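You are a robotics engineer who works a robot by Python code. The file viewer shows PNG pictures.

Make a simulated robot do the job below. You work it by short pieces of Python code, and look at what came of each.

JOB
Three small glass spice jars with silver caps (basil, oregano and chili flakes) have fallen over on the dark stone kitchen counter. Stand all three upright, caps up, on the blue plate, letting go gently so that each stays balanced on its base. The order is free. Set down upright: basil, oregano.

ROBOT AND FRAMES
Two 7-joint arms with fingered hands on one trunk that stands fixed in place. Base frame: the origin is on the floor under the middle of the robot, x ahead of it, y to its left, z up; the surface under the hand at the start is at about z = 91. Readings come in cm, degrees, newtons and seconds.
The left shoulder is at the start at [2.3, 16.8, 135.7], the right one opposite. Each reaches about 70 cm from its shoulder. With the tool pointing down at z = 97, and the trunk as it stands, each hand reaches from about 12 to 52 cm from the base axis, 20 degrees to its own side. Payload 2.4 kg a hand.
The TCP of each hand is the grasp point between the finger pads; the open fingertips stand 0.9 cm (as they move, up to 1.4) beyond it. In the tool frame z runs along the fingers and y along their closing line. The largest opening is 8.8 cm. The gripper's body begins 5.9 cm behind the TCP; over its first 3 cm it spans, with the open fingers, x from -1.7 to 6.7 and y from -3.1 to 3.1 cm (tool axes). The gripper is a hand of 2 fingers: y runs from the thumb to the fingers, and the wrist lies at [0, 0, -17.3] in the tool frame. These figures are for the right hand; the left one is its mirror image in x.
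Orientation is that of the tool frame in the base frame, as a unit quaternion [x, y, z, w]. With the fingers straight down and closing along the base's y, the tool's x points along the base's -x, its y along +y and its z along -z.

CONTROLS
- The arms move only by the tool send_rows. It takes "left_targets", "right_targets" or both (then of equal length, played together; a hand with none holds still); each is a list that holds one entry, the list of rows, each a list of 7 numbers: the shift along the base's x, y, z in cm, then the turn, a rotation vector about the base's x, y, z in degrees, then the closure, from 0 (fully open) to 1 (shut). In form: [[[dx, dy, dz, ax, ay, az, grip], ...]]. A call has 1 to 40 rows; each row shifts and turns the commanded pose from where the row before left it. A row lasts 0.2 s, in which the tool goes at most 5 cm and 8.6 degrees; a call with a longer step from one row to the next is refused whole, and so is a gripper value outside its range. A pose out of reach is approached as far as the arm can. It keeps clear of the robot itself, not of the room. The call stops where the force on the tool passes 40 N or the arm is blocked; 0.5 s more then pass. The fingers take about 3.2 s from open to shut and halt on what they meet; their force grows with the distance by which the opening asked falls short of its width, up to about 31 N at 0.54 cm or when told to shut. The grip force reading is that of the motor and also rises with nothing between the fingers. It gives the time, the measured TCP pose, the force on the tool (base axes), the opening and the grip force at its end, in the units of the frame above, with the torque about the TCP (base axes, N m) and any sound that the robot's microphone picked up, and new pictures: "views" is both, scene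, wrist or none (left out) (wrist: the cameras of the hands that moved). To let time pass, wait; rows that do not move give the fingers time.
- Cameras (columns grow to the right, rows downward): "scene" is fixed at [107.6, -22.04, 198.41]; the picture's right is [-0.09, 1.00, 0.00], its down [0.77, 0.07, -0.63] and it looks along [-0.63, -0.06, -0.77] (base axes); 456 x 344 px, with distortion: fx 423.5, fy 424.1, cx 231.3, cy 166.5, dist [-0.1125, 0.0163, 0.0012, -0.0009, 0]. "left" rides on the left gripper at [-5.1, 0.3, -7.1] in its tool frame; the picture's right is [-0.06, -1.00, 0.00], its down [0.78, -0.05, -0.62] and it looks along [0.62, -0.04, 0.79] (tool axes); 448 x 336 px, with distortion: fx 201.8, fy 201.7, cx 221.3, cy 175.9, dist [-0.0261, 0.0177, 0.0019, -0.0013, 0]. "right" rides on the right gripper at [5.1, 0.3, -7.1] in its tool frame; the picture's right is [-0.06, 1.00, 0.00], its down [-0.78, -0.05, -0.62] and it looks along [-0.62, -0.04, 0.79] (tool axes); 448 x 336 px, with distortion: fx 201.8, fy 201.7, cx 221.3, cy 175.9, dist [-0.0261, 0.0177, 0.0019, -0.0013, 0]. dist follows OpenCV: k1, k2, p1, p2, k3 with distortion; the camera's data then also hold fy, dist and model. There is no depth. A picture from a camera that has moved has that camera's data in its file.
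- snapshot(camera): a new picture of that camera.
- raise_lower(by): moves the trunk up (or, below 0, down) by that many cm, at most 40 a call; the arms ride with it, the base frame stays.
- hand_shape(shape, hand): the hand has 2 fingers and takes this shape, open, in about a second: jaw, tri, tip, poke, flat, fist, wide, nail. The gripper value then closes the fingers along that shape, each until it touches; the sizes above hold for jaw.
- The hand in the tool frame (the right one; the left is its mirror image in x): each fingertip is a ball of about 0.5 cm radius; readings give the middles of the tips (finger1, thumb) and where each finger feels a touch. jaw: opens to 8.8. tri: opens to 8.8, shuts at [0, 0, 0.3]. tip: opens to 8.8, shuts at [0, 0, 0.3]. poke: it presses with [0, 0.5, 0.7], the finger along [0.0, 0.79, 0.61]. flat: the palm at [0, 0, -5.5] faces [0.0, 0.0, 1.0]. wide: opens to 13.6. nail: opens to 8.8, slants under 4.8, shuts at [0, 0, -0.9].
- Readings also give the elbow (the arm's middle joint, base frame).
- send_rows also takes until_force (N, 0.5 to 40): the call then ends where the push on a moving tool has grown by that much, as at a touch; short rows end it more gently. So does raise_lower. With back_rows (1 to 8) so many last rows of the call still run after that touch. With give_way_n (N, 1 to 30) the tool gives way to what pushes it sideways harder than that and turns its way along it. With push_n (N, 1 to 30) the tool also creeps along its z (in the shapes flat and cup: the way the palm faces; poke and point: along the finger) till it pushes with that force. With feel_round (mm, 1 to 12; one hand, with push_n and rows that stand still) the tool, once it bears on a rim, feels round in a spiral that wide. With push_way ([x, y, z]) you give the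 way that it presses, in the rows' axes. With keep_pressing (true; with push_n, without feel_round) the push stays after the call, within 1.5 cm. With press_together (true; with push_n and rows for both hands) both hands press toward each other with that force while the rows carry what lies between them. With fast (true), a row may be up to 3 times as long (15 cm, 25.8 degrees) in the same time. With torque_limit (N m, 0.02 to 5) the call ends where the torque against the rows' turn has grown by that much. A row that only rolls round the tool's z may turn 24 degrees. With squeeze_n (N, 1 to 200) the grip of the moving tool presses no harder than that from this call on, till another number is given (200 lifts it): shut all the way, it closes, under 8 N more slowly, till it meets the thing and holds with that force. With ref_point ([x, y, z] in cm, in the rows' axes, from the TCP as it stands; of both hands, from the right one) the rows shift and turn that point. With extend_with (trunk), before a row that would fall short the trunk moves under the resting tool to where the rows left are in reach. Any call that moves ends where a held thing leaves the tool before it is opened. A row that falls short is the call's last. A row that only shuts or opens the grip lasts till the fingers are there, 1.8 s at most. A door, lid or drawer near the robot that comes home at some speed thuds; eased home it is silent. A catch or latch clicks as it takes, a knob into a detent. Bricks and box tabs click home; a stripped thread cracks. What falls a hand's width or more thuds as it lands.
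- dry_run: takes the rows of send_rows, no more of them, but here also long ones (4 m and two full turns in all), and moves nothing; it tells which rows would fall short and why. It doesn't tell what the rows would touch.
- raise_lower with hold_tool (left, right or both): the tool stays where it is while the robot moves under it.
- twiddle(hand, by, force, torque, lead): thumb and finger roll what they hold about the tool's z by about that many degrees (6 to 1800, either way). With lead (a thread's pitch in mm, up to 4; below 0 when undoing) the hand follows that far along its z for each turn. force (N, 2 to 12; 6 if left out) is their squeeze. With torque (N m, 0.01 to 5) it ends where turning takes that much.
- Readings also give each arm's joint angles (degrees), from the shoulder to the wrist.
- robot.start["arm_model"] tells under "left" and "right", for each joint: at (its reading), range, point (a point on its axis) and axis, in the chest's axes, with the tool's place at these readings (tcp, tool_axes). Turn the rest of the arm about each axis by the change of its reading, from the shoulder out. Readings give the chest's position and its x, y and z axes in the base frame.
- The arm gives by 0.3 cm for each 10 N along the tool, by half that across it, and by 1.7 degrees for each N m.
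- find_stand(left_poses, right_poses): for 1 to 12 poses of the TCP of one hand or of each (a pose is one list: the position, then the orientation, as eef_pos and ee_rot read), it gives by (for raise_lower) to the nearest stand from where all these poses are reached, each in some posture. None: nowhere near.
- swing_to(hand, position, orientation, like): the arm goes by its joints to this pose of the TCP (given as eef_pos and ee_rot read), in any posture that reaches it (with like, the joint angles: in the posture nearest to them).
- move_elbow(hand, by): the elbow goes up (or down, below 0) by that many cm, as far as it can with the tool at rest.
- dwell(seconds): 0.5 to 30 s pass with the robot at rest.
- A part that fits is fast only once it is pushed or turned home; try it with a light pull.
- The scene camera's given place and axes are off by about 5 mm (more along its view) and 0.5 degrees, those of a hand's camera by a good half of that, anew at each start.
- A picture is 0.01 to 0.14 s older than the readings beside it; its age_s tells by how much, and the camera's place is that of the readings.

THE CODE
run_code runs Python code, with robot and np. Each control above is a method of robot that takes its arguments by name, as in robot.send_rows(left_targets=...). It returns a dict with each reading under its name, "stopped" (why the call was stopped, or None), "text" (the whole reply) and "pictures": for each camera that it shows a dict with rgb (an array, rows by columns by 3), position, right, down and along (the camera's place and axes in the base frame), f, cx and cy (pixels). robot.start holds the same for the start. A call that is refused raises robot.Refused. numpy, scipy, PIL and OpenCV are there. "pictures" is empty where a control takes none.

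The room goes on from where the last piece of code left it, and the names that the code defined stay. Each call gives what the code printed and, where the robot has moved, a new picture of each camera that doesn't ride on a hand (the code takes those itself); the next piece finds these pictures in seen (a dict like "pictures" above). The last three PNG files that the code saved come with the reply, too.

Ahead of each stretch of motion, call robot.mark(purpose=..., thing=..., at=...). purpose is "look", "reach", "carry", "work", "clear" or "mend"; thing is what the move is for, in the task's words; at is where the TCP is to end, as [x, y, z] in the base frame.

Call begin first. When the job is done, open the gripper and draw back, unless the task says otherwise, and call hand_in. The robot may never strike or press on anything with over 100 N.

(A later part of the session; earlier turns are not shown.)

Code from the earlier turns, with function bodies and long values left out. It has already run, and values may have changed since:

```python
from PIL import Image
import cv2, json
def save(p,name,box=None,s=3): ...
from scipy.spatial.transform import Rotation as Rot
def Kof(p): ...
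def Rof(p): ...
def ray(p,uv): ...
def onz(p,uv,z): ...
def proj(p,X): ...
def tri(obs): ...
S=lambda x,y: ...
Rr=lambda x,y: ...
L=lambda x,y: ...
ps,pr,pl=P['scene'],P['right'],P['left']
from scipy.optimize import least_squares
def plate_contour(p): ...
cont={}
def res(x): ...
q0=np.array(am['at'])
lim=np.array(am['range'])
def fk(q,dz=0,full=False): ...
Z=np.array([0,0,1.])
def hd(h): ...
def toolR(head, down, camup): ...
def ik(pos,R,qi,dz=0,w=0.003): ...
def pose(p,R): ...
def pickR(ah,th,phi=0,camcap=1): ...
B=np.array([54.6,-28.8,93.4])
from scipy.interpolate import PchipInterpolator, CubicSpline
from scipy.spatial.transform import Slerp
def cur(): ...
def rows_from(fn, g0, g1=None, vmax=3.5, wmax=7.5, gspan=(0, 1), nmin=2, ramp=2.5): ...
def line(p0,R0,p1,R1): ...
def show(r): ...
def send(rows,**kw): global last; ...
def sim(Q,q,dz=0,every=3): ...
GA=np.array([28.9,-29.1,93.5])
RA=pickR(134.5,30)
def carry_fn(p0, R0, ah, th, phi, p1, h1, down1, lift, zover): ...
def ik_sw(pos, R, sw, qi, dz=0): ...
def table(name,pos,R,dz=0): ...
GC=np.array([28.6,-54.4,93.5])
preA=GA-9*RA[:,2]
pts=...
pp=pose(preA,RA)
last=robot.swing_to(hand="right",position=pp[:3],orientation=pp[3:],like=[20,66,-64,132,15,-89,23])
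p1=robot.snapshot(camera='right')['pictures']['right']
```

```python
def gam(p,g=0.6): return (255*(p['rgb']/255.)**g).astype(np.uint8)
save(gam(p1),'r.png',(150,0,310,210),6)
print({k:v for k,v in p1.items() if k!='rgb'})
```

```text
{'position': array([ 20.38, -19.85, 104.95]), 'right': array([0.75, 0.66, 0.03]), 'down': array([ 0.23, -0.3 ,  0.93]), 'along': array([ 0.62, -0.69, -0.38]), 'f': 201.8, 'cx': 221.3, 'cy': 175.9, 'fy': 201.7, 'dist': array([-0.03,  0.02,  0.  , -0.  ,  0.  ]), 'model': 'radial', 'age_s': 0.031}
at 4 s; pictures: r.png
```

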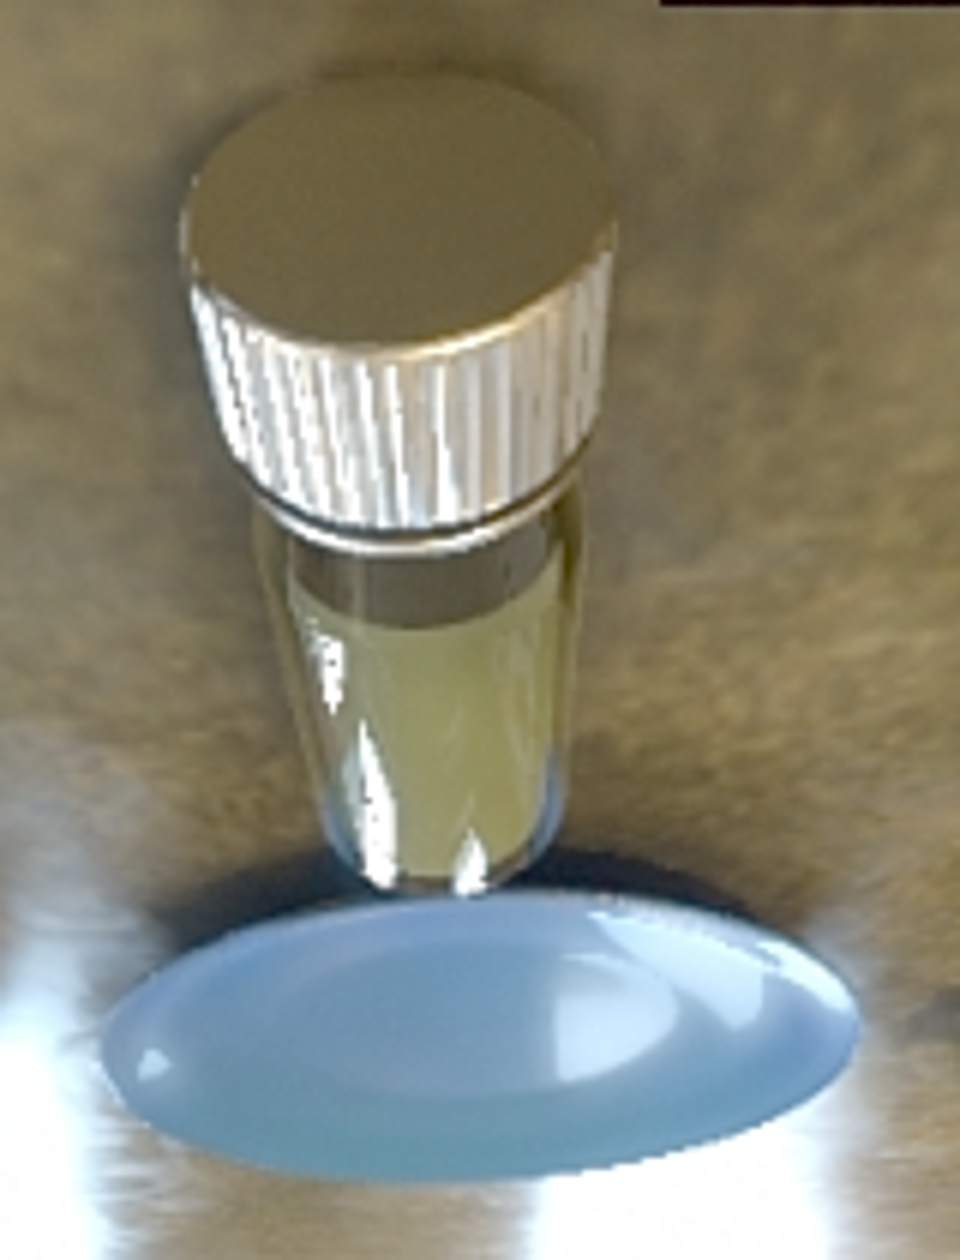

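```python
U1=lambda x,y:np.array([150+x/6-.5,y/6-.5])
def adj(p,e):
    R=Rof(p);q=dict(p);q['position']=p['position']+R.T@e[:3]
    R2=Rot.from_rotvec(np.radians(e[3:6])).as_matrix()@R
    q['right'],q['down'],q['along']=R2;return q
def circ(c,n,r,N=180):
    n=n/np.linalg.norm(n);u=np.cross(n,[.3,.5,.8]);u/=np.linalg.norm(u);v=np.cross(n,u);t=np.linspace(0,2*np.pi,N+1)
    return c+r*(np.outer(np.cos(t),u)+np.outer(np.sin(t),v))
def d_curve(p,C,uvs):
    c=proj(p,C);a=c[:-1];d=c[1:]-a;out=[]
    for uv in uvs:
        t=np.clip(((uv-a)*d).sum(1)/(d*d).sum(1),0,1);e=uv-a-t[:,None]*d;n=np.linalg.norm(e,axis=1);i=n.argmin()
        out.append(n[i]*np.sign(d[i,0]*e[i,1]-d[i,1]*e[i,0]))
    return np.array(out)
def d_cyl(p,c,a,r,uvs):
    out=[]
    for uv in uvs:
        o,d=ray(p,uv);n=np.cross(d,a);n/=np.linalg.norm(n);out.append((abs((c-o)@n)-r)*p['f']/np.linalg.norm(c-o))
    return np.array(out)
capA=[U1(*v) for v in [(181,230),(197,172),(250,113),(320,80),(410,66),(500,82),(575,135),(617,215),(590,280),(520,332),(400,361),(300,346),(215,300)]]
bodyA=[U1(*v) for v in [(256,560),(285,690),(322,825),(589,540),(578,670),(566,800)]]
baseA=[U1(*v) for v in [(380,889),(450,897),(520,872)]]
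rim1=[U1(*v) for v in [(101,1052),(150,980),(280,918),(500,889),(700,912),(820,965),(861,1020),(820,1085),(700,1142),(560,1176),(420,1183),(250,1160),(140,1110)]]
def unpack(x): return dict(er=x[0:6],es=x[6:12],el=x[12:18],pl=x[18:22],top=x[22:25],h=x[25],Lj=x[26],rc=x[27],rb=x[28],sc=x[29],sf=x[30],oth=x[31:39].reshape(4,2))
def resid(x):
    u=unpack(x);s_,r_,l_,p1_=adj(ps,u['es']),adj(pr,u['er']),adj(pl,u['el']),adj(p1,u['er'])
    out=[u['er']/np.array([.2]*3+[.25]*3),u['el']/np.array([.2]*3+[.25]*3),u['es']/np.array([.4,.4,.8,.4,.4,.4])]
    C=circ(u['pl'][:3],Z,u['pl'][3])
    for n,p in [('s',s_),('r',r_),('l',l_)]: out.append(d_curve(p,C,cont[n][1][::6])/.8)
    out.append(d_curve(p1_,C,rim1)/.6)
    a=hd(u['h']);T=u['top']
    out.append(d_curve(p1_,circ(T,a,u['rc']),capA)/.6)
    out.append(d_cyl(p1_,T-6*a,a,u['rb'],bodyA)/.6)
    out.append(d_curve(p1_,circ(T-u['Lj']*a,a,u['rb']-.1),baseA)/.8)
    m={id(ps):s_,id(pr):r_,id(pl):l_}
    for k,X in [('A cap',T-u['sc']*a),('A fill',T-u['sf']*a)]+[(k,np.r_[u['oth'][i],T[2]]) for i,k in enumerate(['chili cap','chili fill','B cap','B fill'])]:
        for p,uv in pts[k]: out.append((proj(m[id(p)],X)[0]-uv)/.7)
    out.append([(u['sc']-1.15)/.15])
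    return np.concatenate(out)
x0=np.r_[np.zeros(18),41.7,-41.5,93.6,9.8,25.4,-25.5,93.5,134.5,9.7,2.05,2.05,1.15,6.5,25.9,-57.3,30.6,-52.2,57.3,-26.4,53.2,-30.2]
f=least_squares(resid,x0,loss='soft_l1',diff_step=None);u=unpack(f.x)
for k,v in u.items():print(k,v)
print(np.std(f.fun))
ER,ES=u['er'],u['es']
p1_=adj(p1,ER)
for z in [91.5,92,92.5]:
    print(z,[ (onz(p1_,U1(*v),z)-u['pl'][:3])[:2].round(1).tolist()+[np.linalg.norm((onz(p1_,U1(*v),z)-u['pl'][:3])[:2]).round(1)] for v in [(678,1010),(565,1082),(600,960),(480,945),(280,1020),(430,1095)]])
```

```text
Traceback (most recent call last):
  File "code11", line 42, in <module>
    f=least_squares(resid,x0,loss='soft_l1',diff_step=None);u=unpack(f.x)
  File "code11", line 38, in resid
    for p,uv in pts[k]: out.append((proj(m[id(p)],X)[0]-uv)/.7)
                ~~~^^^
TypeError: list indices must be integers or slices, not str
at 4 s; pictures: none, as the robot has not moved
```

```python
pts={
'chili cap':[(ps,S(182,183)),(pr,Rr(103,197))],
'chili fill':[(ps,S(269,270)),(pr,Rr(292,331))],
'A cap':[(ps,S(860,223)),(pr,Rr(1000,140)),(pl,L(114,681))],
'A fill':[(ps,S(768,291)),(pr,Rr(890,270)),(pl,L(280,562))],
'B cap':[(ps,S(793,865)),(pr,Rr(990,872))],
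'B fill':[(ps,S(707,762)),(pr,Rr(908,804))]}
f=least_squares(resid,x0,loss='soft_l1',max_nfev=40);u=unpack(f.x)
for k,v in u.items():print(k,v)
print(np.std(f.fun))
ER,ES=u['er'],u['es']
p1_=adj(p1,ER)
for z in [91.5,92,92.5]:
    print(z,[ (onz(p1_,U1(*v),z)-u['pl'][:3])[:2].round(1).tolist()+[float(np.linalg.norm((onz(p1_,U1(*v),z)-u['pl'][:3])[:2]).round(1))] for v in [(678,1010),(565,1082),(600,960),(480,945),(280,1020),(430,1095)]])
print(np.sqrt(np.diag(np.linalg.inv(f.jac.T@f.jac))))
```

```text
er [-0.09  0.08  0.12  0.05  0.    0.07]
es [-0.03  0.15 -1.16  0.15  0.3  -0.39]
el [-0.03  0.07  0.   -0.02  0.08 -0.01]
pl [ 42.02 -41.98  93.09  10.01]
top [ 25.3  -25.52  93.39]
h 134.27968418424246
Lj 9.66327868378366
rc 2.051260921223301
rb 2.06807001342565
sc 1.4386161964920363
sf 7.178188219463813
oth [[ 26.07 -57.96]
 [ 30.85 -52.89]
 [ 57.92 -26.84]
 [ 53.7  -30.7 ]]
0.6268253827179434
91.5 [[3.8, 4.1, 5.6], [5.5, -1.6, 5.7], [-0.2, 4.8, 4.8], [-3.1, 3.5, 4.7], [-4.3, -3.2, 5.4], [2.9, -5.1, 5.9]]
92 [[2.9, 4.8, 5.5], [4.4, -0.7, 4.5], [-1.0, 5.4, 5.5], [-3.8, 4.2, 5.6], [-5.0, -2.3, 5.5], [2.0, -4.1, 4.5]]
92.5 [[1.9, 5.4, 5.7], [3.4, 0.1, 3.4], [-1.8, 6.0, 6.3], [-4.5, 4.8, 6.6], [-5.6, -1.3, 5.8], [1.0, -3.1, 3.3]]
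[0.18 0.18 0.19 0.15 0.19 0.21 0.38 0.4  0.79 0.19 0.19 0.38 0.17 0.17
 0.18 0.21 0.21 0.2  0.12 0.24 0.21 0.06 0.16 0.2  0.27 0.31 0.21 0.04
 0.04 0.18 0.2  0.2  0.33 0.2  0.31 0.29 0.29 0.23 0.27]
at 4 s; pictures: none, as the robot has not moved
```

```python
PC=u['pl'][:2].copy()
hA=float(u['h']);GA=u['top']-4.7*hd(hA);GA[2]=93.35;RA=pickR(hA,30)
robot.mark(purpose="reach",thing="oregano jar",at=[float(v) for v in GA])
rows,Q=rows_from(line(*cur(),GA,RA),0,0.3,vmax=2.0)
print(len(rows))
r=send(rows,views='wrist')
p2=r['pictures']['right'];save(gam(p2,.75),'r0.png',None,2)
if not r['stopped']:
    r=send([[0,0,0,0,0,0,1.]]+[[0,0,0,0,0,0,1.]],squeeze_n=16,views='wrist')
    p3=r['pictures']['right'];save(gam(p3,.75),'r.png',None,2)
```

```text
7
clock: 6.0
left_eef_pos: [35.14, -6.79, 126.24]
left_ee_rot: [0.0, 1.0, 0.001, -0.001]
left_force: [0.7, -0.6, -0.2]
left_wrist_torque: [0.02, -0.03, 0.03]
left_opening: 8.79
left_finger_force: 0.1
left_shape: jaw
left_fingertips: [[-0.04, 4.87, 0.26], [-0.02, -4.92, 0.32]]
left_joint angles: [90.5, 5.4, -72.7, 89.3, -90.6, 107.3, -6.2]
left_elbow: [29.33, 16.8, 136.23]
right_eef_pos: [28.71, -28.79, 93.24]
right_ee_rot: [0.377, 0.889, -0.1, 0.24]
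right_force: [-0.2, -0.5, -0.2]
right_wrist_torque: [-0.01, 0.04, 0.01]
right_opening: 5.91
right_finger_force: 0.0
right_shape: jaw
right_fingertips: [[0.06, 3.55, 0.28], [0.06, -3.54, 0.36]]
right_joint angles: [15.9, 59.2, -63.2, 110.2, 10.4, -73.2, 20.2]
right_elbow: [7.64, -38.62, 120.61]
right joints allow a turn about the tool's z of: [230.0, -230.0]
trunk travel left (down, up): [-58.6, 26.4]
chest position: [0.69, -0.16, 135.58]
chest axes: [[0.9999, 0.0, -0.0158], [0.0, 1.0, 0.0014], [0.0158, -0.0014, 0.9999]]
clock: 7.9
left_eef_pos: [35.14, -6.8, 126.24]
left_ee_rot: [0.0, 1.0, 0.001, -0.001]
left_force: [-0.9, -0.7, 0.3]
left_mean force: [0.0, 0.12, -0.21]
left_wrist_torque: [0.02, -0.01, -0.02]
left_opening: 8.79
left_finger_force: 0.0
left_shape: jaw
left_fingertips: [[-0.04, 4.87, 0.26], [-0.02, -4.92, 0.32]]
left_joint angles: [90.5, 5.4, -72.7, 89.4, -90.6, 107.3, -6.2]
left_elbow: [29.33, 16.8, 136.23]
right_eef_pos: [28.72, -28.79, 93.24]
right_ee_rot: [0.377, 0.889, -0.1, 0.24]
right_force: [0.1, 0.5, 0.2]
right_mean force: [0.04, -0.28, 0.02]
right_wrist_torque: [0.02, -0.04, 0.02]
right_opening: 3.19
right_finger_force: 16.1
right_shape: jaw
right_fingertips: [[-0.01, 1.89, 0.33], [0.01, -2.42, 0.33]]
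right_touch: [[-0.03, 1.69, 0.36], [-0.06, -2.11, 0.33]]
right_joint angles: [15.9, 59.2, -63.2, 110.3, 10.4, -73.2, 20.2]
right_elbow: [7.64, -38.62, 120.61]
right joints allow a turn about the tool's z of: [230.0, -230.0]
trunk travel left (down, up): [-58.6, 26.4]
chest position: [0.69, -0.18, 135.58]
chest axes: [[0.9999, 0.0, -0.0159], [0.0, 1.0, 0.0015], [0.0159, -0.0015, 0.9999]]
at 8 s; pictures: scene, r0.png, r.png
```

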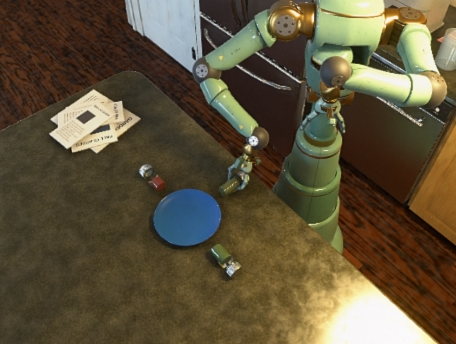

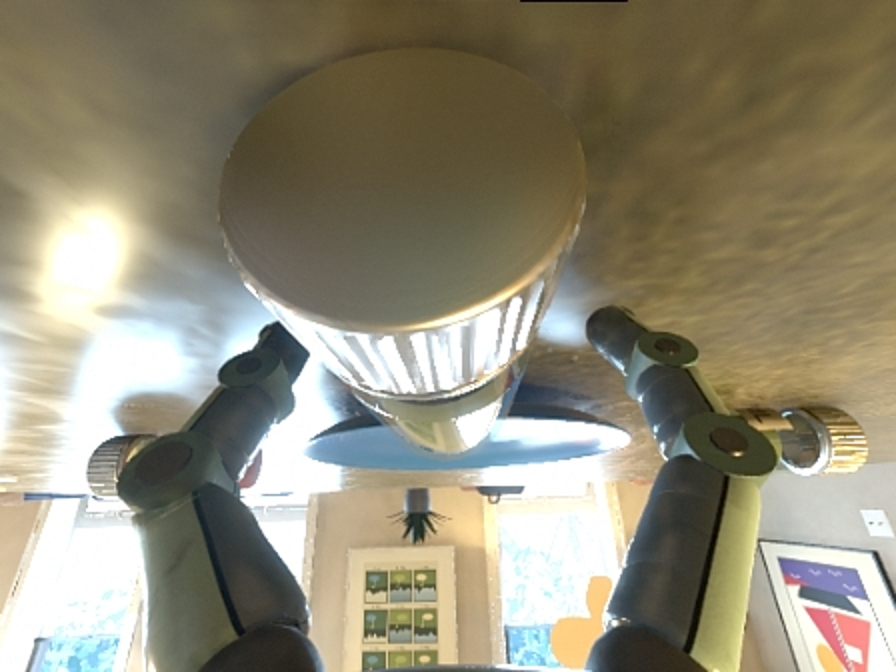

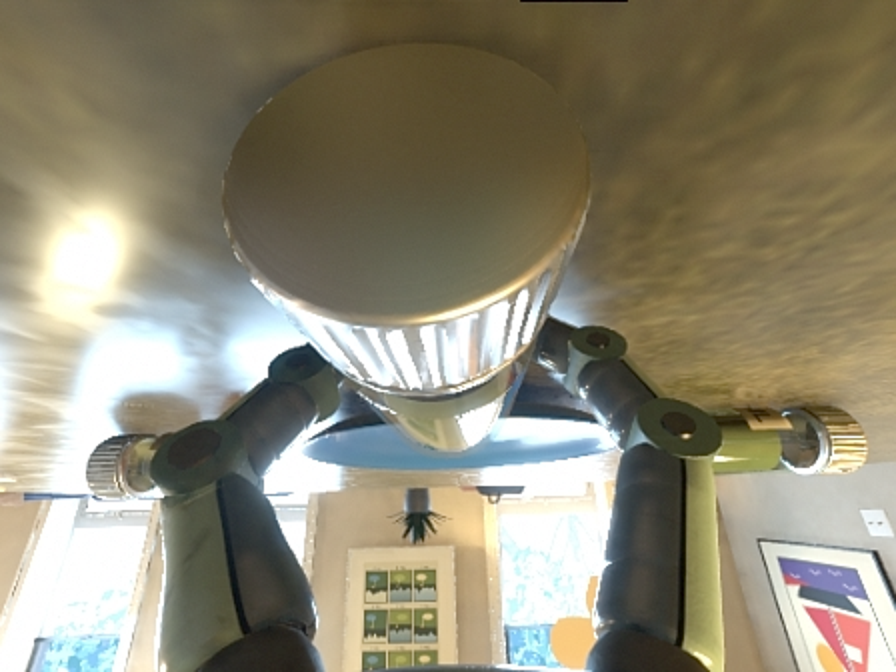

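```python
H=lambda x,y:np.array([x/2-.25,y/2-.25])
cap2=[H(*v) for v in [(219,200),(226,157),(268,101),(335,62),(420,47),(500,63),(560,108),(585,175),(573,233),(520,286),(470,313),(400,331),(330,322),(275,297),(235,258)]]
cap3=[H(*v) for v in [(222,200),(230,155),(272,97),(340,57),(425,42),(505,58),(565,103),(590,172),(578,228),(525,281),(475,309),(405,326),(335,317),(280,293),(240,254)]]
base2=[H(*v) for v in [(450,452),(420,446),(480,440)]]
rim2=[H(*v) for v in [(306,449),(631,437),(460,470),(380,467),(550,462),(560,419),(340,426)]]
def resid2(x):
    u=unpack(x);p=adj(p2,u['er']);a=hd(u['h'])
    return np.r_[resid(x),d_curve(p,circ(u['top'],a,u['rc']),cap2)/.8,d_curve(p,circ(u['top']-u['Lj']*a,a,u['rb']-.1),base2)/.8,d_curve(p,circ(u['pl'][:3],Z,u['pl'][3]),rim2)/.8,
       (proj(p,np.r_[u['oth'][2],u['top'][2]])[0]-H(828,440))/1.5]
f=least_squares(resid2,f.x,loss='soft_l1',max_nfev=40);u=unpack(f.x)
for k,v in u.items():print(k,v)
print(np.std(f.fun),f.fun[-27:])
print(np.sqrt(np.diag(np.linalg.inv(f.jac.T@f.jac))))
ER,ES=u['er'],u['es']
pc,Rc=cur()
for t in last['right_fingertips']+last['right_touch']:
    w=pc+Rc@np.array(t);d=w-u['top'];print(w,d@hd(u['h']),d@hd(u['h']+90),d[2])
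save(seen['scene'],'s.png',(200,140,280,210),10)
save(gam(p3,.7),'r.png',(110,130,448,250),4)
```

```text
er [ 0.12 -0.1   0.38  0.35  0.15  0.71]
es [ 0.03  0.16 -1.73  0.27  0.39 -0.16]
el [-0.03 -0.05 -0.07 -0.21  0.01  0.04]
pl [ 42.36 -42.08  92.98  10.05]
top [ 25.61 -25.74  93.01]
h 134.31875237758368
Lj 9.8234581714467
rc 2.0604606471136537
rb 2.0765848532741145
sc 1.3310101482456087
sf 7.086084673878741
oth [[ 26.53 -58.29]
 [ 31.28 -53.15]
 [ 58.33 -26.57]
 [ 54.02 -30.71]]
0.9354683177461325 [-0.1   0.99  0.13 -0.43 -0.63 -0.96 -1.39 -0.42  1.79 -0.46 -0.18  1.65
 -0.11 -0.68  0.11 -1.15 -1.73 -1.13 -0.89  0.46  3.04  1.93  1.95 -1.32
  1.3  -4.61 -0.4 ]
[0.18 0.19 0.21 0.11 0.19 0.24 0.38 0.41 0.81 0.19 0.19 0.34 0.17 0.18
 0.19 0.26 0.2  0.21 0.11 0.2  0.22 0.05 0.16 0.18 0.23 0.36 0.15 0.02
 0.03 0.15 0.2  0.2  0.24 0.19 0.24 0.36 0.31 0.25 0.26]
[ 30.2  -27.6   92.97] -4.538270180510228 -1.988048830933743 -0.04583340053862628
[ 27.09 -30.59  92.94] -4.503606164343101 2.3217932278572753 -0.06949421749777684
[ 30.08 -27.76  92.95] -4.5698233212659085 -1.7879713031717637 -0.062367673824965664
[ 27.36 -30.41  92.98] -4.565391211702242 2.012152297015954 -0.03336802380746917
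at 8 s; pictures: s.png, r.png
```

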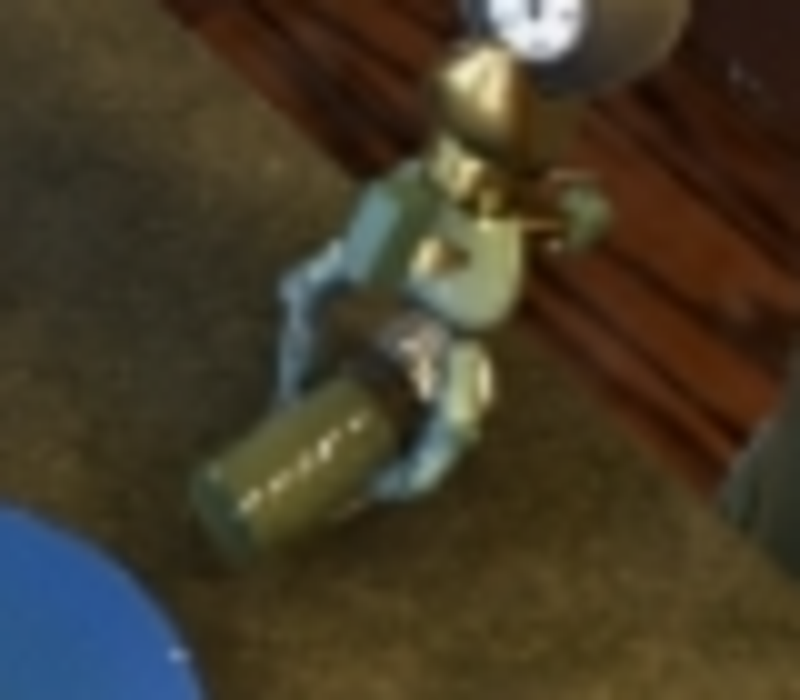

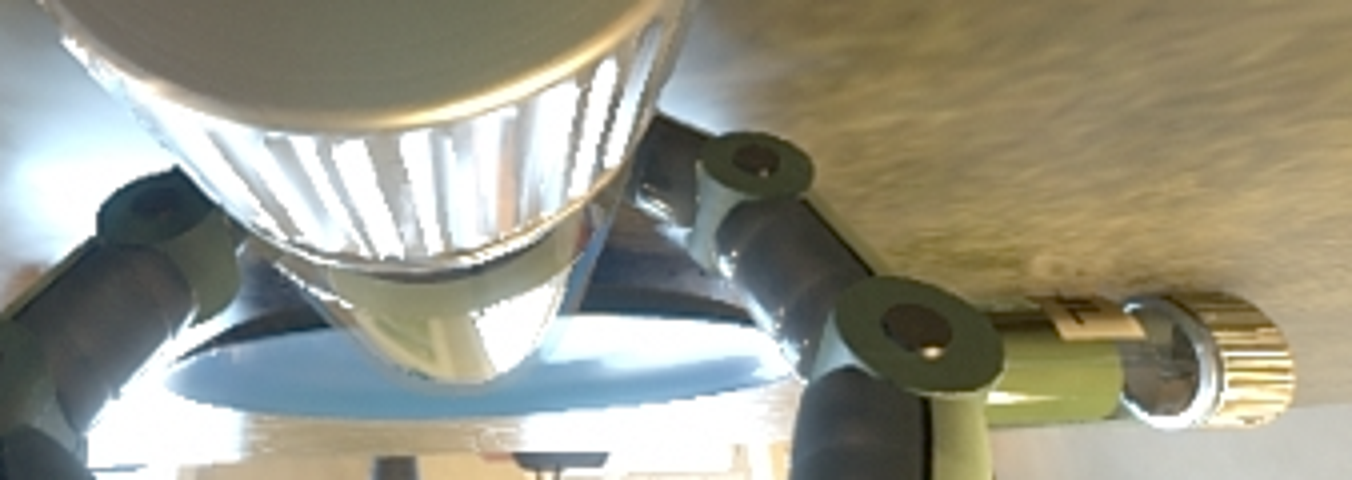

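```python
PC=u['pl'][:2].copy()
pc,Rc=cur();aw=hd(u['h'])
a_t=Rc.T@aw; base_t=Rc.T@(u['top']-u['Lj']*aw-pc); print(a_t,base_t)
sm=lambda x:(lambda t:t*t*(3-2*t))(np.clip(x,0,1))
def upright(R,a_t):
    a=R@a_t;v=np.cross(a,Z);s=np.linalg.norm(v)
    return R if s<1e-9 else Rot.from_rotvec(v/s*np.arctan2(s,a@Z)).as_matrix()@R
def carry(p0,R0,p1,R1,zmid,r0=.12,r1=.95):
    sl=Slerp([0,1],Rot.from_matrix([R0,R1]))
    zf=PchipInterpolator([0,.15,.4,.7,1],[p0[2],p0[2]+(zmid-p0[2])*.55,zmid,zmid,p1[2]])
    def fn(s):
        t=np.clip((s-r0)/(r1-r0),0,1);t=.5*t+.5*sm(t)
        return np.r_[p0[:2]+(p1[:2]-p0[:2])*sm((s-.08)/.9),zf(s)],sl(t).as_matrix()
    return fn
spotA=np.r_[PC+3.1*hd(-40)[:2],91.6]
qn=np.array(last['right_joint angles'])
for h in [-25,-10,5]:
    R1=upright(pickR(h,-60),a_t);T=spotA+[0,0,2.5]-R1@base_t
    rows,Q=rows_from(carry(pc,Rc,T,R1,102),1)
    print(h,len(rows),np.degrees(Rot.from_matrix(R1@Rc.T).magnitude()));sim(Q,qn,0,3)
    print(robot.dry_run(right_targets=[rows])['text'])
```

```text
[ 0.86 -0.   -0.5 ] [-4.61 -0.08  2.94]
-25 26 165.28930991307905
0 [ 28.72 -28.79  93.24] [ 16.  59. -63. 109.  11. -72.  20.] 0.0 elb [  8. -39. 121.] wr [ 23. -23. 108.]
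3 [ 29.16 -29.22  98.5 ] [ 17.  66. -59. 120.  17. -76.  23.] 0.0 elb [  7. -41. 124.] wr [ 23. -23. 114.]
6 [ 31.07 -31.07 101.12] [ 15.  73. -52. 120.  24. -66.  40.] 0.0 elb [  6. -42. 126.] wr [ 24. -27. 116.]
9 [ 33.28 -33.2  102.  ] [ 12.  76. -47. 116.  26. -54.  57.] 0.0 elb [  6. -43. 128.] wr [ 25. -30. 117.]
12 [ 35.57 -35.43 102.  ] [  8.  76. -41. 110.  24. -43.  76.] 0.0 elb [  5. -43. 128.] wr [ 25. -33. 116.]
15 [ 37.88 -37.67 102.  ] [  3.  72. -34. 103.  20. -36.  94.] 0.0 elb [  5. -42. 126.] wr [ 26. -35. 115.]
18 [ 40.16 -39.87 102.  ] [ -0.  65. -24.  95.  16. -32. 109.] 0.0 elb [  5. -41. 123.] wr [ 27. -37. 113.]
21 [ 42.31 -41.96 101.82] [  0.  54. -15.  88.  12. -30. 119.] 0.0 elb [  5. -38. 119.] wr [ 29. -38. 112.]
24 [ 44.13 -43.72 100.75] [  4.  41.  -5.  78.   6. -29. 129.] 0.0 elb [  6. -34. 115.] wr [ 30. -38. 110.]
26 [ 44.49 -44.07  99.57] [  6.  37.  -3.  74.   2. -27. 131.] 0.0 elb [  7. -33. 114.] wr [ 31. -38. 108.]
every row is in reach
right fingertips at the last pose, as now bent (base frame): [[43.9, -45.9, 99.5], [45.7, -42.0, 99.5]]
-10 24 154.85227025923217
0 [ 28.72 -28.79  93.24] [ 16.  59. -63. 109.  11. -72.  20.] 0.0 elb [  8. -39. 121.] wr [ 23. -23. 108.]
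3 [ 29.22 -29.28  98.63] [ 18.  67. -59. 120.  19. -75.  23.] 0.0 elb [  7. -41. 124.] wr [ 23. -24. 114.]
6 [ 31.36 -31.35 101.34] [ 16.  74. -51. 119.  29. -63.  37.] 0.0 elb [  6. -42. 127.] wr [ 24. -28. 117.]
9 [ 33.79 -33.72 102.  ] [ 14.  78. -46. 113.  35. -48.  51.] 0.0 elb [  6. -43. 129.] wr [ 25. -32. 117.]
12 [ 36.32 -36.18 102.  ] [ 10.  77. -42. 104.  39. -35.  66.] 0.0 elb [  6. -43. 128.] wr [ 26. -36. 116.]
15 [ 38.84 -38.63 102.  ] [  7.  74. -37.  95.  41. -24.  79.] 0.0 elb [  5. -42. 127.] wr [ 27. -39. 115.]
18 [ 41.29 -41.01 101.99] [  5.  67. -29.  86.  42. -18.  90.] 0.0 elb [  6. -41. 124.] wr [ 28. -41. 113.]
21 [ 43.5  -43.16 101.31] [  5.  57. -19.  77.  42. -15.  99.] 0.0 elb [  6. -39. 120.] wr [ 29. -42. 111.]
24 [ 44.5  -44.13  99.57] [  7.  48. -14.  69.  41. -12. 103.] 0.0 elb [  7. -37. 118.] wr [ 30. -42. 108.]
every row is in reach
right fingertips at the last pose, as now bent (base frame): [[44.4, -46.0, 99.5], [45.2, -41.8, 99.5]]
5 23 144.64624540296947
0 [ 28.72 -28.79  93.24] [ 16.  59. -63. 109.  11. -72.  20.] 0.0 elb [  8. -39. 121.] wr [ 23. -23. 108.]
3 [ 29.23 -29.29  98.66] [ 18.  67. -59. 120.  19. -75.  22.] 0.0 elb [  7. -41. 124.] wr [ 23. -24. 114.]
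6 [ 31.5  -31.5  101.43] [ 17.  75. -51. 118.  34. -62.  33.] 0.0 elb [  7. -42. 127.] wr [ 25. -29. 117.]
9 [ 34.08 -34.02 102.  ] [ 16.  78. -47. 110.  46. -46.  41.] 0.0 elb [  6. -43. 129.] wr [ 26. -33. 118.]
12 [ 36.75 -36.61 102.  ] [ 15.  78. -44.  99.  60. -31.  44.] 0.0 elb [  6. -43. 129.] wr [ 28. -38. 117.]
15 [ 39.4 -39.2 102. ] [ 14.  74. -42.  87.  80. -21.  40.] 0.0 elb [  6. -42. 127.] wr [ 28. -42. 115.]
18 [ 41.93 -41.67 101.91] [ 11.  67. -32.  76. 102. -19.  30.] 0.0 elb [  7. -41. 124.] wr [ 29. -44. 113.]
21 [ 44.1  -43.78 100.82] [ 11.  56. -21.  63. 114. -20.  25.] 0.0 elb [  8. -39. 120.] wr [ 30. -45. 110.]
23 [ 44.52 -44.19  99.57] [ 12.  50. -17.  58. 117. -21.  21.] 0.0 elb [  8. -37. 119.] wr [ 30. -46. 108.]
every row is in reach
right fingertips at the last pose, as now bent (base frame): [[44.9, -46.0, 99.5], [44.5, -41.7, 99.5]]
at 8 s; pictures: scene
```

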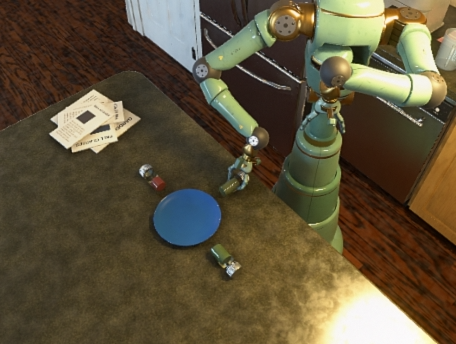

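```python
def send(rows,**kw):
    global last
    last=robot.send_rows(right_targets=[rows],**kw);brief(last);return last
def brief(r): print('stopped:',r['stopped']);print('\n'.join(l for l in r['text'].split('\n') if not l.startswith(('left_','chest axes','trunk'))))
R1=upright(pickR(-20,-60),a_t);T=spotA+[0,0,2.5]-R1@base_t
rows,Q=rows_from(carry(pc,Rc,T,R1,102),1)
robot.mark(purpose="carry",thing="oregano jar",at=[float(v) for v in T-[0,0,2.5]])
r=send(rows,views='both')
p4=r['pictures']['right'];s4=r['pictures']['scene'];save(gam(p4,.75),'r.png',None,2);save(s4,'s.png',(135,140,255,260),8)
```

```text
stopped: stopped in row 5 (right hand): the held thing left the tool; the commanded pose is now the measured one
clock: 9.1
right_eef_pos: [29.95, -29.96, 100.1]
right_ee_rot: [0.484, 0.84, -0.028, 0.243]
right_force: [0.3, 0.4, 0.1]
right_wrist_torque: [-0.02, -0.02, 0.02]
right_opening: 0.46
right_finger_force: 0.1
right_shape: jaw
right_fingertips: [[-0.02, 0.3, 0.24], [-0.06, -0.93, 0.29]]
right_joint angles: [15.8, 70.1, -54.4, 122.1, 21.4, -72.3, 30.3]
right_elbow: [6.63, -41.25, 125.29]
right joints allow a turn about the tool's z of: [230.0, -210.0]
chest position: [0.68, -0.2, 135.58]
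stopped in row 5 (right hand): the held thing left the tool; the commanded pose is now the measured one
at 9 s; pictures: scene, r.png, s.png
```

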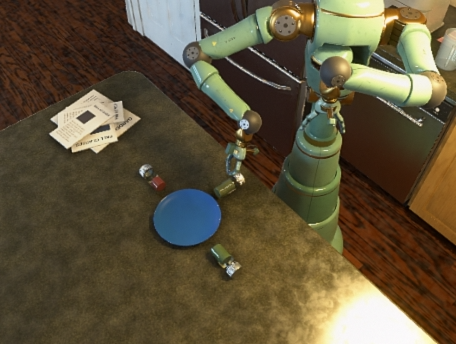

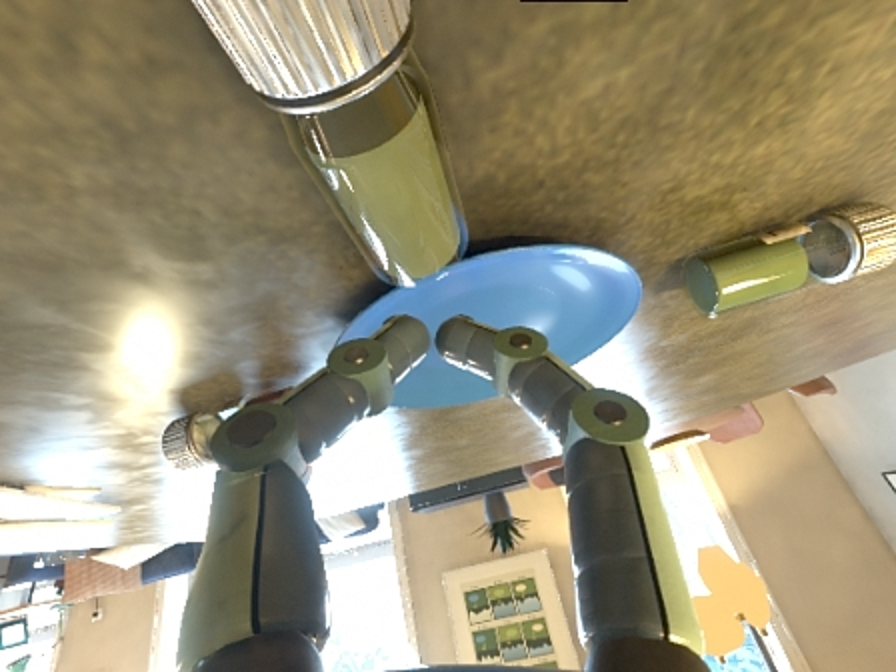

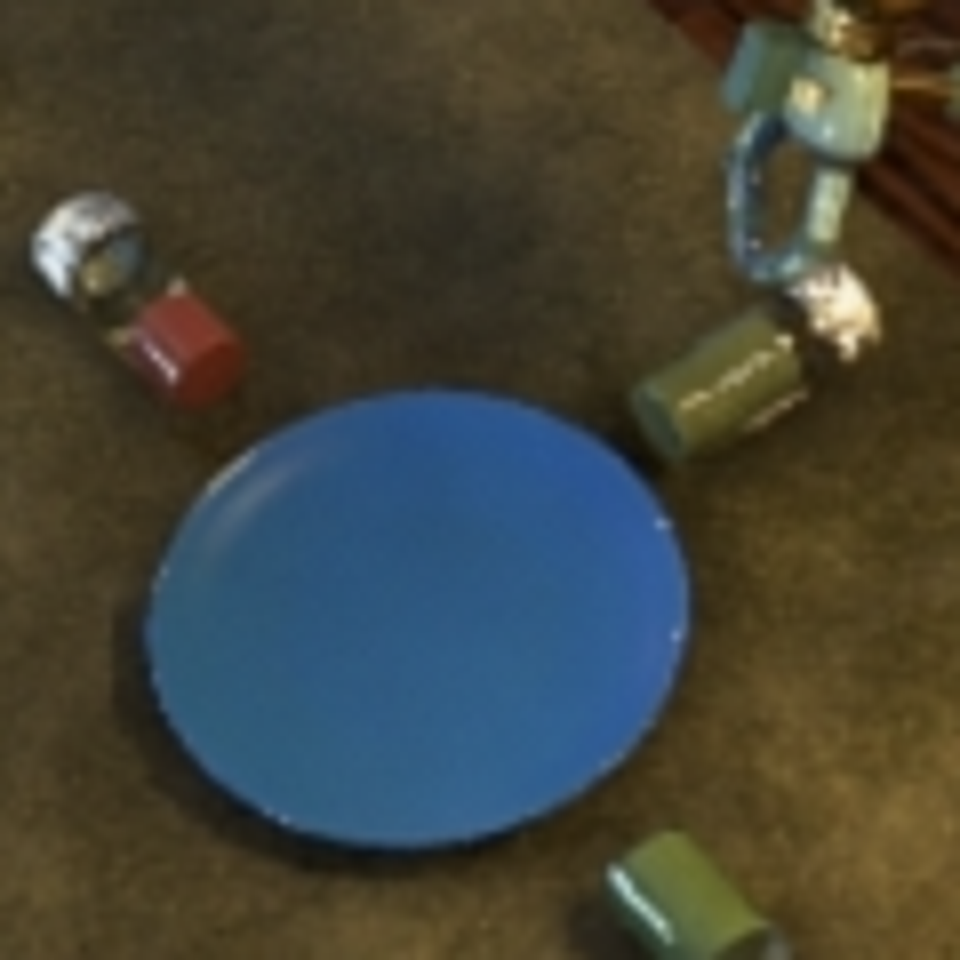

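```python
p5=robot.snapshot(camera='right')['pictures']['right']
print(np.abs(p5['rgb'].astype(float)-p4['rgb']).mean())
def rect(p,z,box,res=0.08):
    xs=np.arange(box[0],box[1],res);ys=np.arange(box[2],box[3],res);X,Y=np.meshgrid(xs,ys)
    W=np.stack([X.ravel(),Y.ravel(),np.full(X.size,z)],1);Xc=(W-p['position'])@Rof(p).T
    x=Xc[:,0]/Xc[:,2];y=Xc[:,1]/Xc[:,2];k1,k2,t1,t2,_=p['dist'];r2=x*x+y*y;rad=1+k1*r2+k2*r2*r2
    uu=(x*rad+2*t1*x*y+t2*(r2+2*x*x))*p['f']+p['cx'];vv=(y*rad+t1*(r2+2*y*y)+2*t2*x*y)*p['fy']+p['cy']
    uu[Xc[:,2]<=0.1]=-10
    return cv2.remap(p['rgb'],uu.reshape(X.shape).astype('f4'),vv.reshape(X.shape).astype('f4'),cv2.INTER_CUBIC)
box=(15,50,-50,-15)
ims=[rect(p,91,box) for p in [pr,p1,p2,p5]]
Image.fromarray(np.vstack([np.hstack(ims[:2]),np.hstack(ims[2:])])).resize((1300,1300),Image.BICUBIC).save('t.png')
save(gam(p5,.6),'r.png',(90,0,340,260),5)
```

```text
2.698840082908163
at 9 s; pictures: t.png, r.png
```

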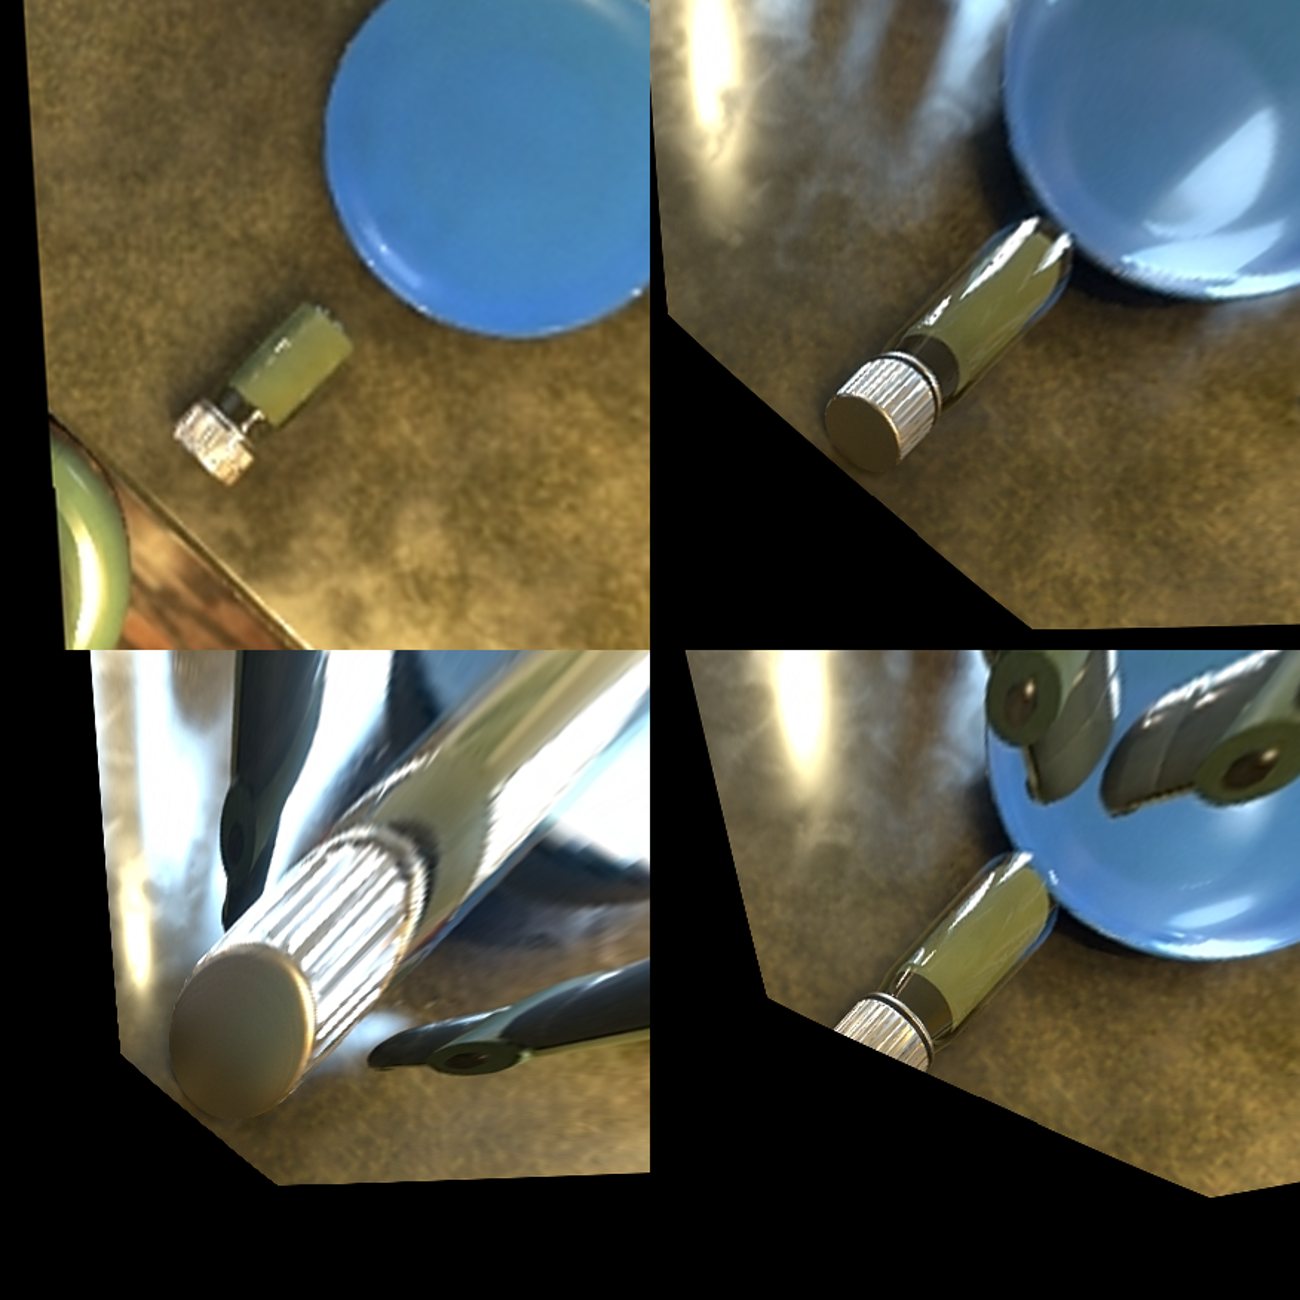

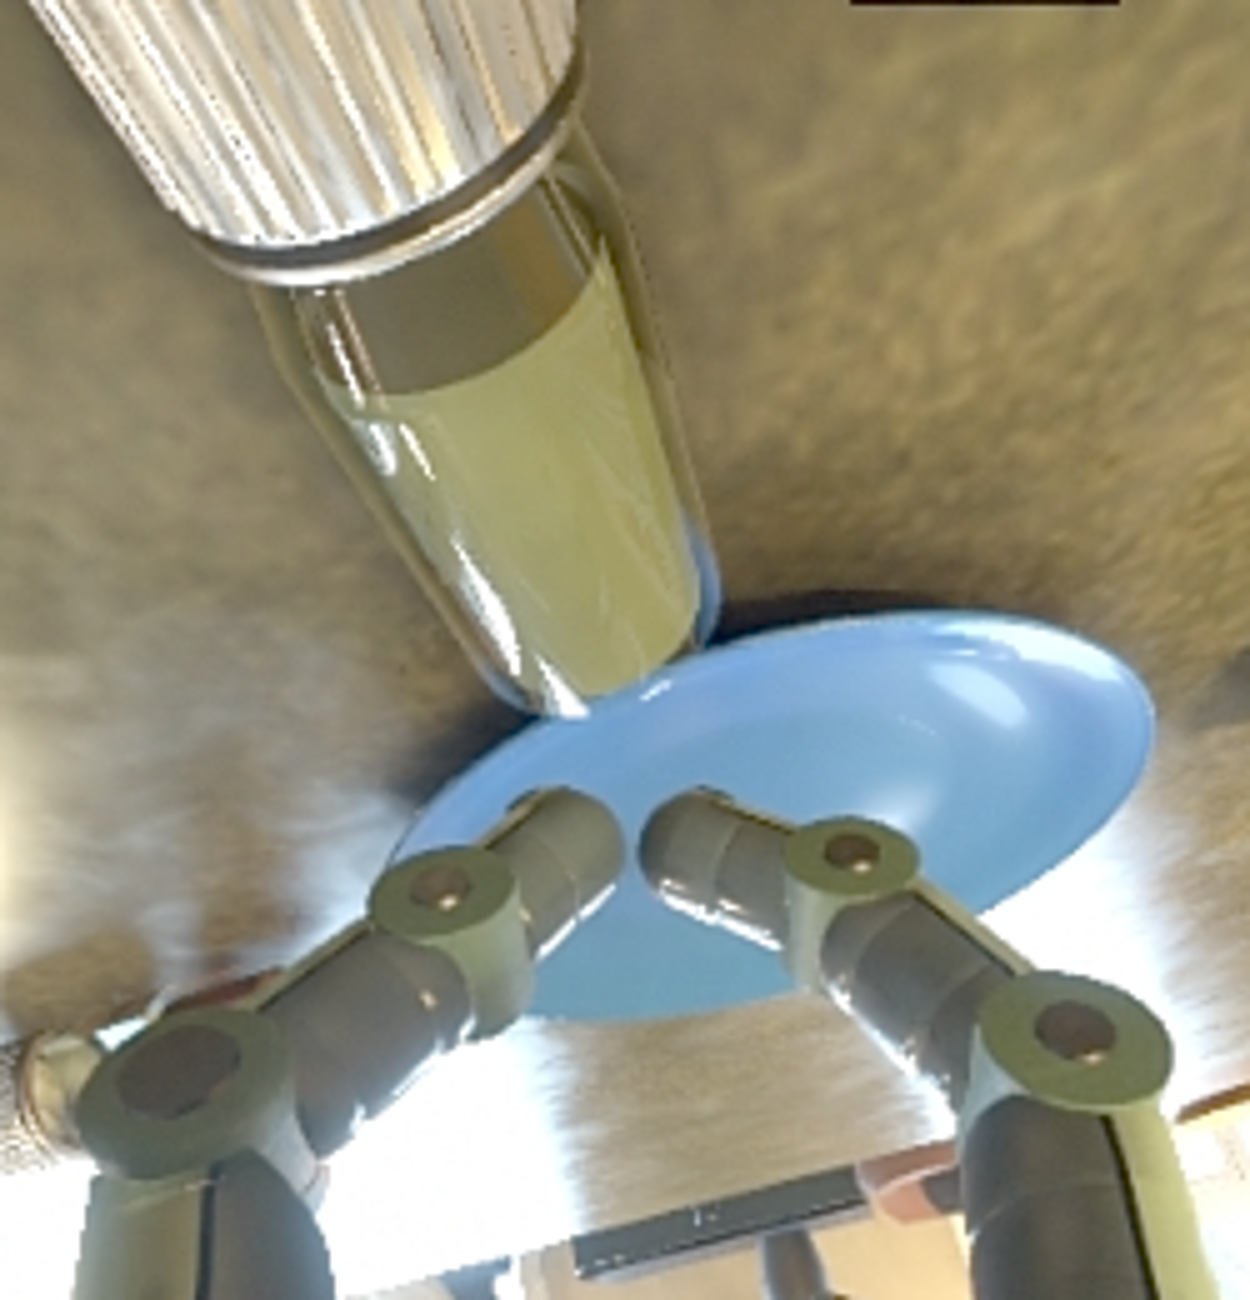

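```python
def hp(im,s1=1.0,s2=6):
    g=np.log(im.astype('f4').mean(2)+8);return cv2.GaussianBlur(g,(0,0),s1)-cv2.GaussianBlur(g,(0,0),s2)
def tex_matches(pa,pb,box,z=91,res=.06,half=22,srch=18,step=26,thr=.55,s1=1.0,s2=6):
    A=rect(pa,z,box,res);Bm=rect(pb,z,box,res);a=hp(A,s1,s2);b=hp(Bm,s1,s2);out=[]
    for y in range(half+srch,a.shape[0]-half-srch,step):
        for x in range(half+srch,a.shape[1]-half-srch,step):
            sa=np.s_[y-half:y+half+1,x-half:x+half+1];sb=np.s_[y-half-srch:y+half+srch+1,x-half-srch:x+half+srch+1]
            if A[sa].min()==0 and A[sa].sum(2).min()==0 or Bm[sb].sum(2).min()==0: continue
            if np.abs(a[sa]).max()>.35 or np.abs(b[sb]).max()>.4: continue
            if (A[sa][...,2].astype(int)-A[sa][...,0]).max()>0 or (Bm[sa][...,2].astype(int)-Bm[sa][...,0]).max()>0: continue
            m=cv2.matchTemplate(b[sb],a[sa],cv2.TM_CCOEFF_NORMED);j,i=np.unravel_index(m.argmax(),m.shape)
            if m[j,i]<thr or min(i,j)==0 or max(i,j)==2*srch: continue
            di=.5*(m[j,i-1]-m[j,i+1])/(m[j,i-1]-2*m[j,i]+m[j,i+1]);dj=.5*(m[j-1,i]-m[j+1,i])/(m[j-1,i]-2*m[j,i]+m[j+1,i])
            Wa=np.array([box[0]+x*res,box[2]+y*res,z]);Wb=Wa+np.array([i+di-srch,j+dj-srch,0])*res
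            out.append((proj(pa,Wa)[0],proj(pb,Wb)[0],m[j,i],Wa,Wb-Wa))
    return out
M={}
for n,(pa,pb,kw) in {'15':(p1,p5,{}),'12':(p1,p2,{}),'52':(p5,p2,{}),'r1':(pr,p1,dict(res=.12,srch=10,step=18,s1=1.3)),'r5':(pr,p5,dict(res=.12,srch=10,step=18,s1=1.3))}.items():
    m=tex_matches(pa,pb,(10,55,-55,-12),**kw);M[n]=(pa,pb,m)
    print(n,len(m))
    for t in m[::max(1,len(m)//8)]:
        X,e=tri([(pa,t[0]),(pb,t[1])]);print('   ',t[3][:2],t[4][:2],round(float(t[2]),2),X[2].round(2),e)
```

```text
15 47
    [ 21.76 -43.24] [-0.13  0.  ] 0.63 91.32 [array([-0.1,  0.1]), array([ 0.1, -0.2])]
    [ 23.32 -38.56] [-0.1   0.03] 0.94 91.26 [array([-0.1,  0.1]), array([ 0.1, -0.1])]
    [ 24.88 -37.  ] [-0.12  0.01] 0.96 91.29 [array([-0.1,  0.1]), array([ 0.1, -0.2])]
    [ 51.4  -32.32] [0.08 0.  ] 0.78 90.99 [array([0.1, 0.1]), array([-0.2, -0. ])]
    [ 48.28 -30.76] [0.02 0.06] 0.89 91.23 [array([0.2, 0.1]), array([-0.2, -0. ])]
    [ 40.48 -29.2 ] [-0.04  0.07] 0.94 91.23 [array([0.1, 0. ]), array([-0.2,  0. ])]
    [ 48.28 -29.2 ] [0.01 0.1 ] 0.91 91.35 [array([0.2, 0.1]), array([-0.3, -0.1])]
    [ 45.16 -27.64] [0.01 0.09] 0.95 91.29 [array([0.2, 0.1]), array([-0.3, -0. ])]
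    [ 45.16 -26.08] [0.   0.11] 0.97 91.33 [array([0.2, 0.1]), array([-0.4, -0. ])]
    [ 46.72 -24.52] [0.   0.12] 0.96 91.36 [array([0.2, 0.1]), array([-0.4, -0.1])]
12 9
    [ 46.72 -26.08] [ 0.97 -0.2 ] 0.83 91.39 [array([-0.5,  0.3]), array([ 0.7, -0.4])]
    [ 32.68 -24.52] [ 0.26 -0.13] 0.92 91.28 [array([-0.6,  0.7]), array([ 1.3, -1. ])]
    [ 34.24 -24.52] [ 0.33 -0.12] 0.94 91.3 [array([-0.6,  0.6]), array([ 1.1, -0.8])]
    [ 35.8  -24.52] [ 0.4 -0.1] 0.93 91.32 [array([-0.5,  0.5]), array([ 0.9, -0.6])]
    [ 37.36 -24.52] [ 0.47 -0.11] 0.94 91.33 [array([-0.5,  0.4]), array([ 0.9, -0.6])]
    [ 38.92 -24.52] [ 0.56 -0.1 ] 0.9 91.35 [array([-0.4,  0.4]), array([ 0.8, -0.5])]
    [ 40.48 -24.52] [ 0.63 -0.1 ] 0.91 91.35 [array([-0.4,  0.4]), array([ 0.8, -0.5])]
    [ 42.04 -24.52] [ 0.71 -0.12] 0.86 91.36 [array([-0.5,  0.4]), array([ 0.8, -0.5])]
    [ 43.6  -24.52] [ 0.83 -0.1 ] 0.89 91.39 [array([-0.4,  0.3]), array([ 0.7, -0.4])]
52 4
    [ 46.72 -26.08] [ 0.96 -0.31] 0.81 91.41 [array([-0.9,  0.6]), array([ 1. , -0.1])]
    [ 48.28 -26.08] [ 1.04 -0.31] 0.63 91.41 [array([-0.8,  0.5]), array([ 0.9, -0.1])]
    [ 42.04 -24.52] [ 0.73 -0.23] 0.87 91.38 [array([-1. ,  0.8]), array([ 1.2, -0.2])]
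    [ 43.6  -24.52] [ 0.84 -0.22] 0.87 91.4 [array([-0.9,  0.6]), array([ 1. , -0.1])]
r1 31
    [ 22.48 -42.52] [-0.07  0.  ] 0.6 91.0 [array([-0. , -0.2]), array([0.3, 0.1])]
    [ 22.48 -38.2 ] [-0.09 -0.03] 0.7 91.02 [array([-0.1, -0.3]), array([0.5, 0.2])]
    [ 24.64 -36.04] [-0.1  -0.01] 0.82 91.0 [array([-0.1, -0.3]), array([0.6, 0.2])]
    [ 37.6 -27.4] [0.11 0.1 ] 0.94 91.01 [array([0.2, 0.2]), array([-0.7, -0. ])]
    [ 44.08 -27.4 ] [0.26 0.13] 0.95 91.08 [array([0.4, 0.2]), array([-1., -0.])]
    [ 37.6  -25.24] [0.1  0.15] 0.93 90.99 [array([0.3, 0.2]), array([-0.9,  0. ])]
    [ 44.08 -25.24] [0.26 0.16] 0.94 91.09 [array([0.4, 0.2]), array([-1.2,  0. ])]
    [ 37.6  -23.08] [0.12 0.18] 0.88 91.0 [array([0.4, 0.2]), array([-1.2,  0.1])]
    [ 44.08 -23.08] [0.26 0.2 ] 0.93 91.09 [array([0.4, 0.2]), array([-1.4,  0.1])]
    [ 50.56 -23.08] [0.41 0.21] 0.9 91.15 [array([0.5, 0.1]), array([-1.4,  0.1])]
    [ 44.08 -20.92] [0.26 0.23] 0.9 91.1 [array([0.5, 0.1]), array([-1.6,  0.2])]
r5 6
    [ 26.8 -38.2] [-0.18 -0.04] 0.66 91.06 [array([-0. , -0.5]), array([1.2, 0.3])]
    [ 50.56 -29.56] [0.52 0.19] 0.66 91.23 [array([0.6, 0.2]), array([-1.7,  0.6])]
    [ 44.08 -27.4 ] [0.26 0.22] 0.95 91.1 [array([0.5, 0.2]), array([-1.8,  0.8])]
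    [ 46.24 -27.4 ] [0.3 0.2] 0.93 91.13 [array([0.5, 0.2]), array([-1.7,  0.7])]
    [ 48.4 -27.4] [0.36 0.23] 0.88 91.16 [array([0.5, 0.2]), array([-1.8,  0.8])]
    [ 50.56 -27.4 ] [0.48 0.2 ] 0.62 91.24 [array([0.5, 0.2]), array([-1.8,  0.7])]
at 9 s; pictures: none, as the robot has not moved
```

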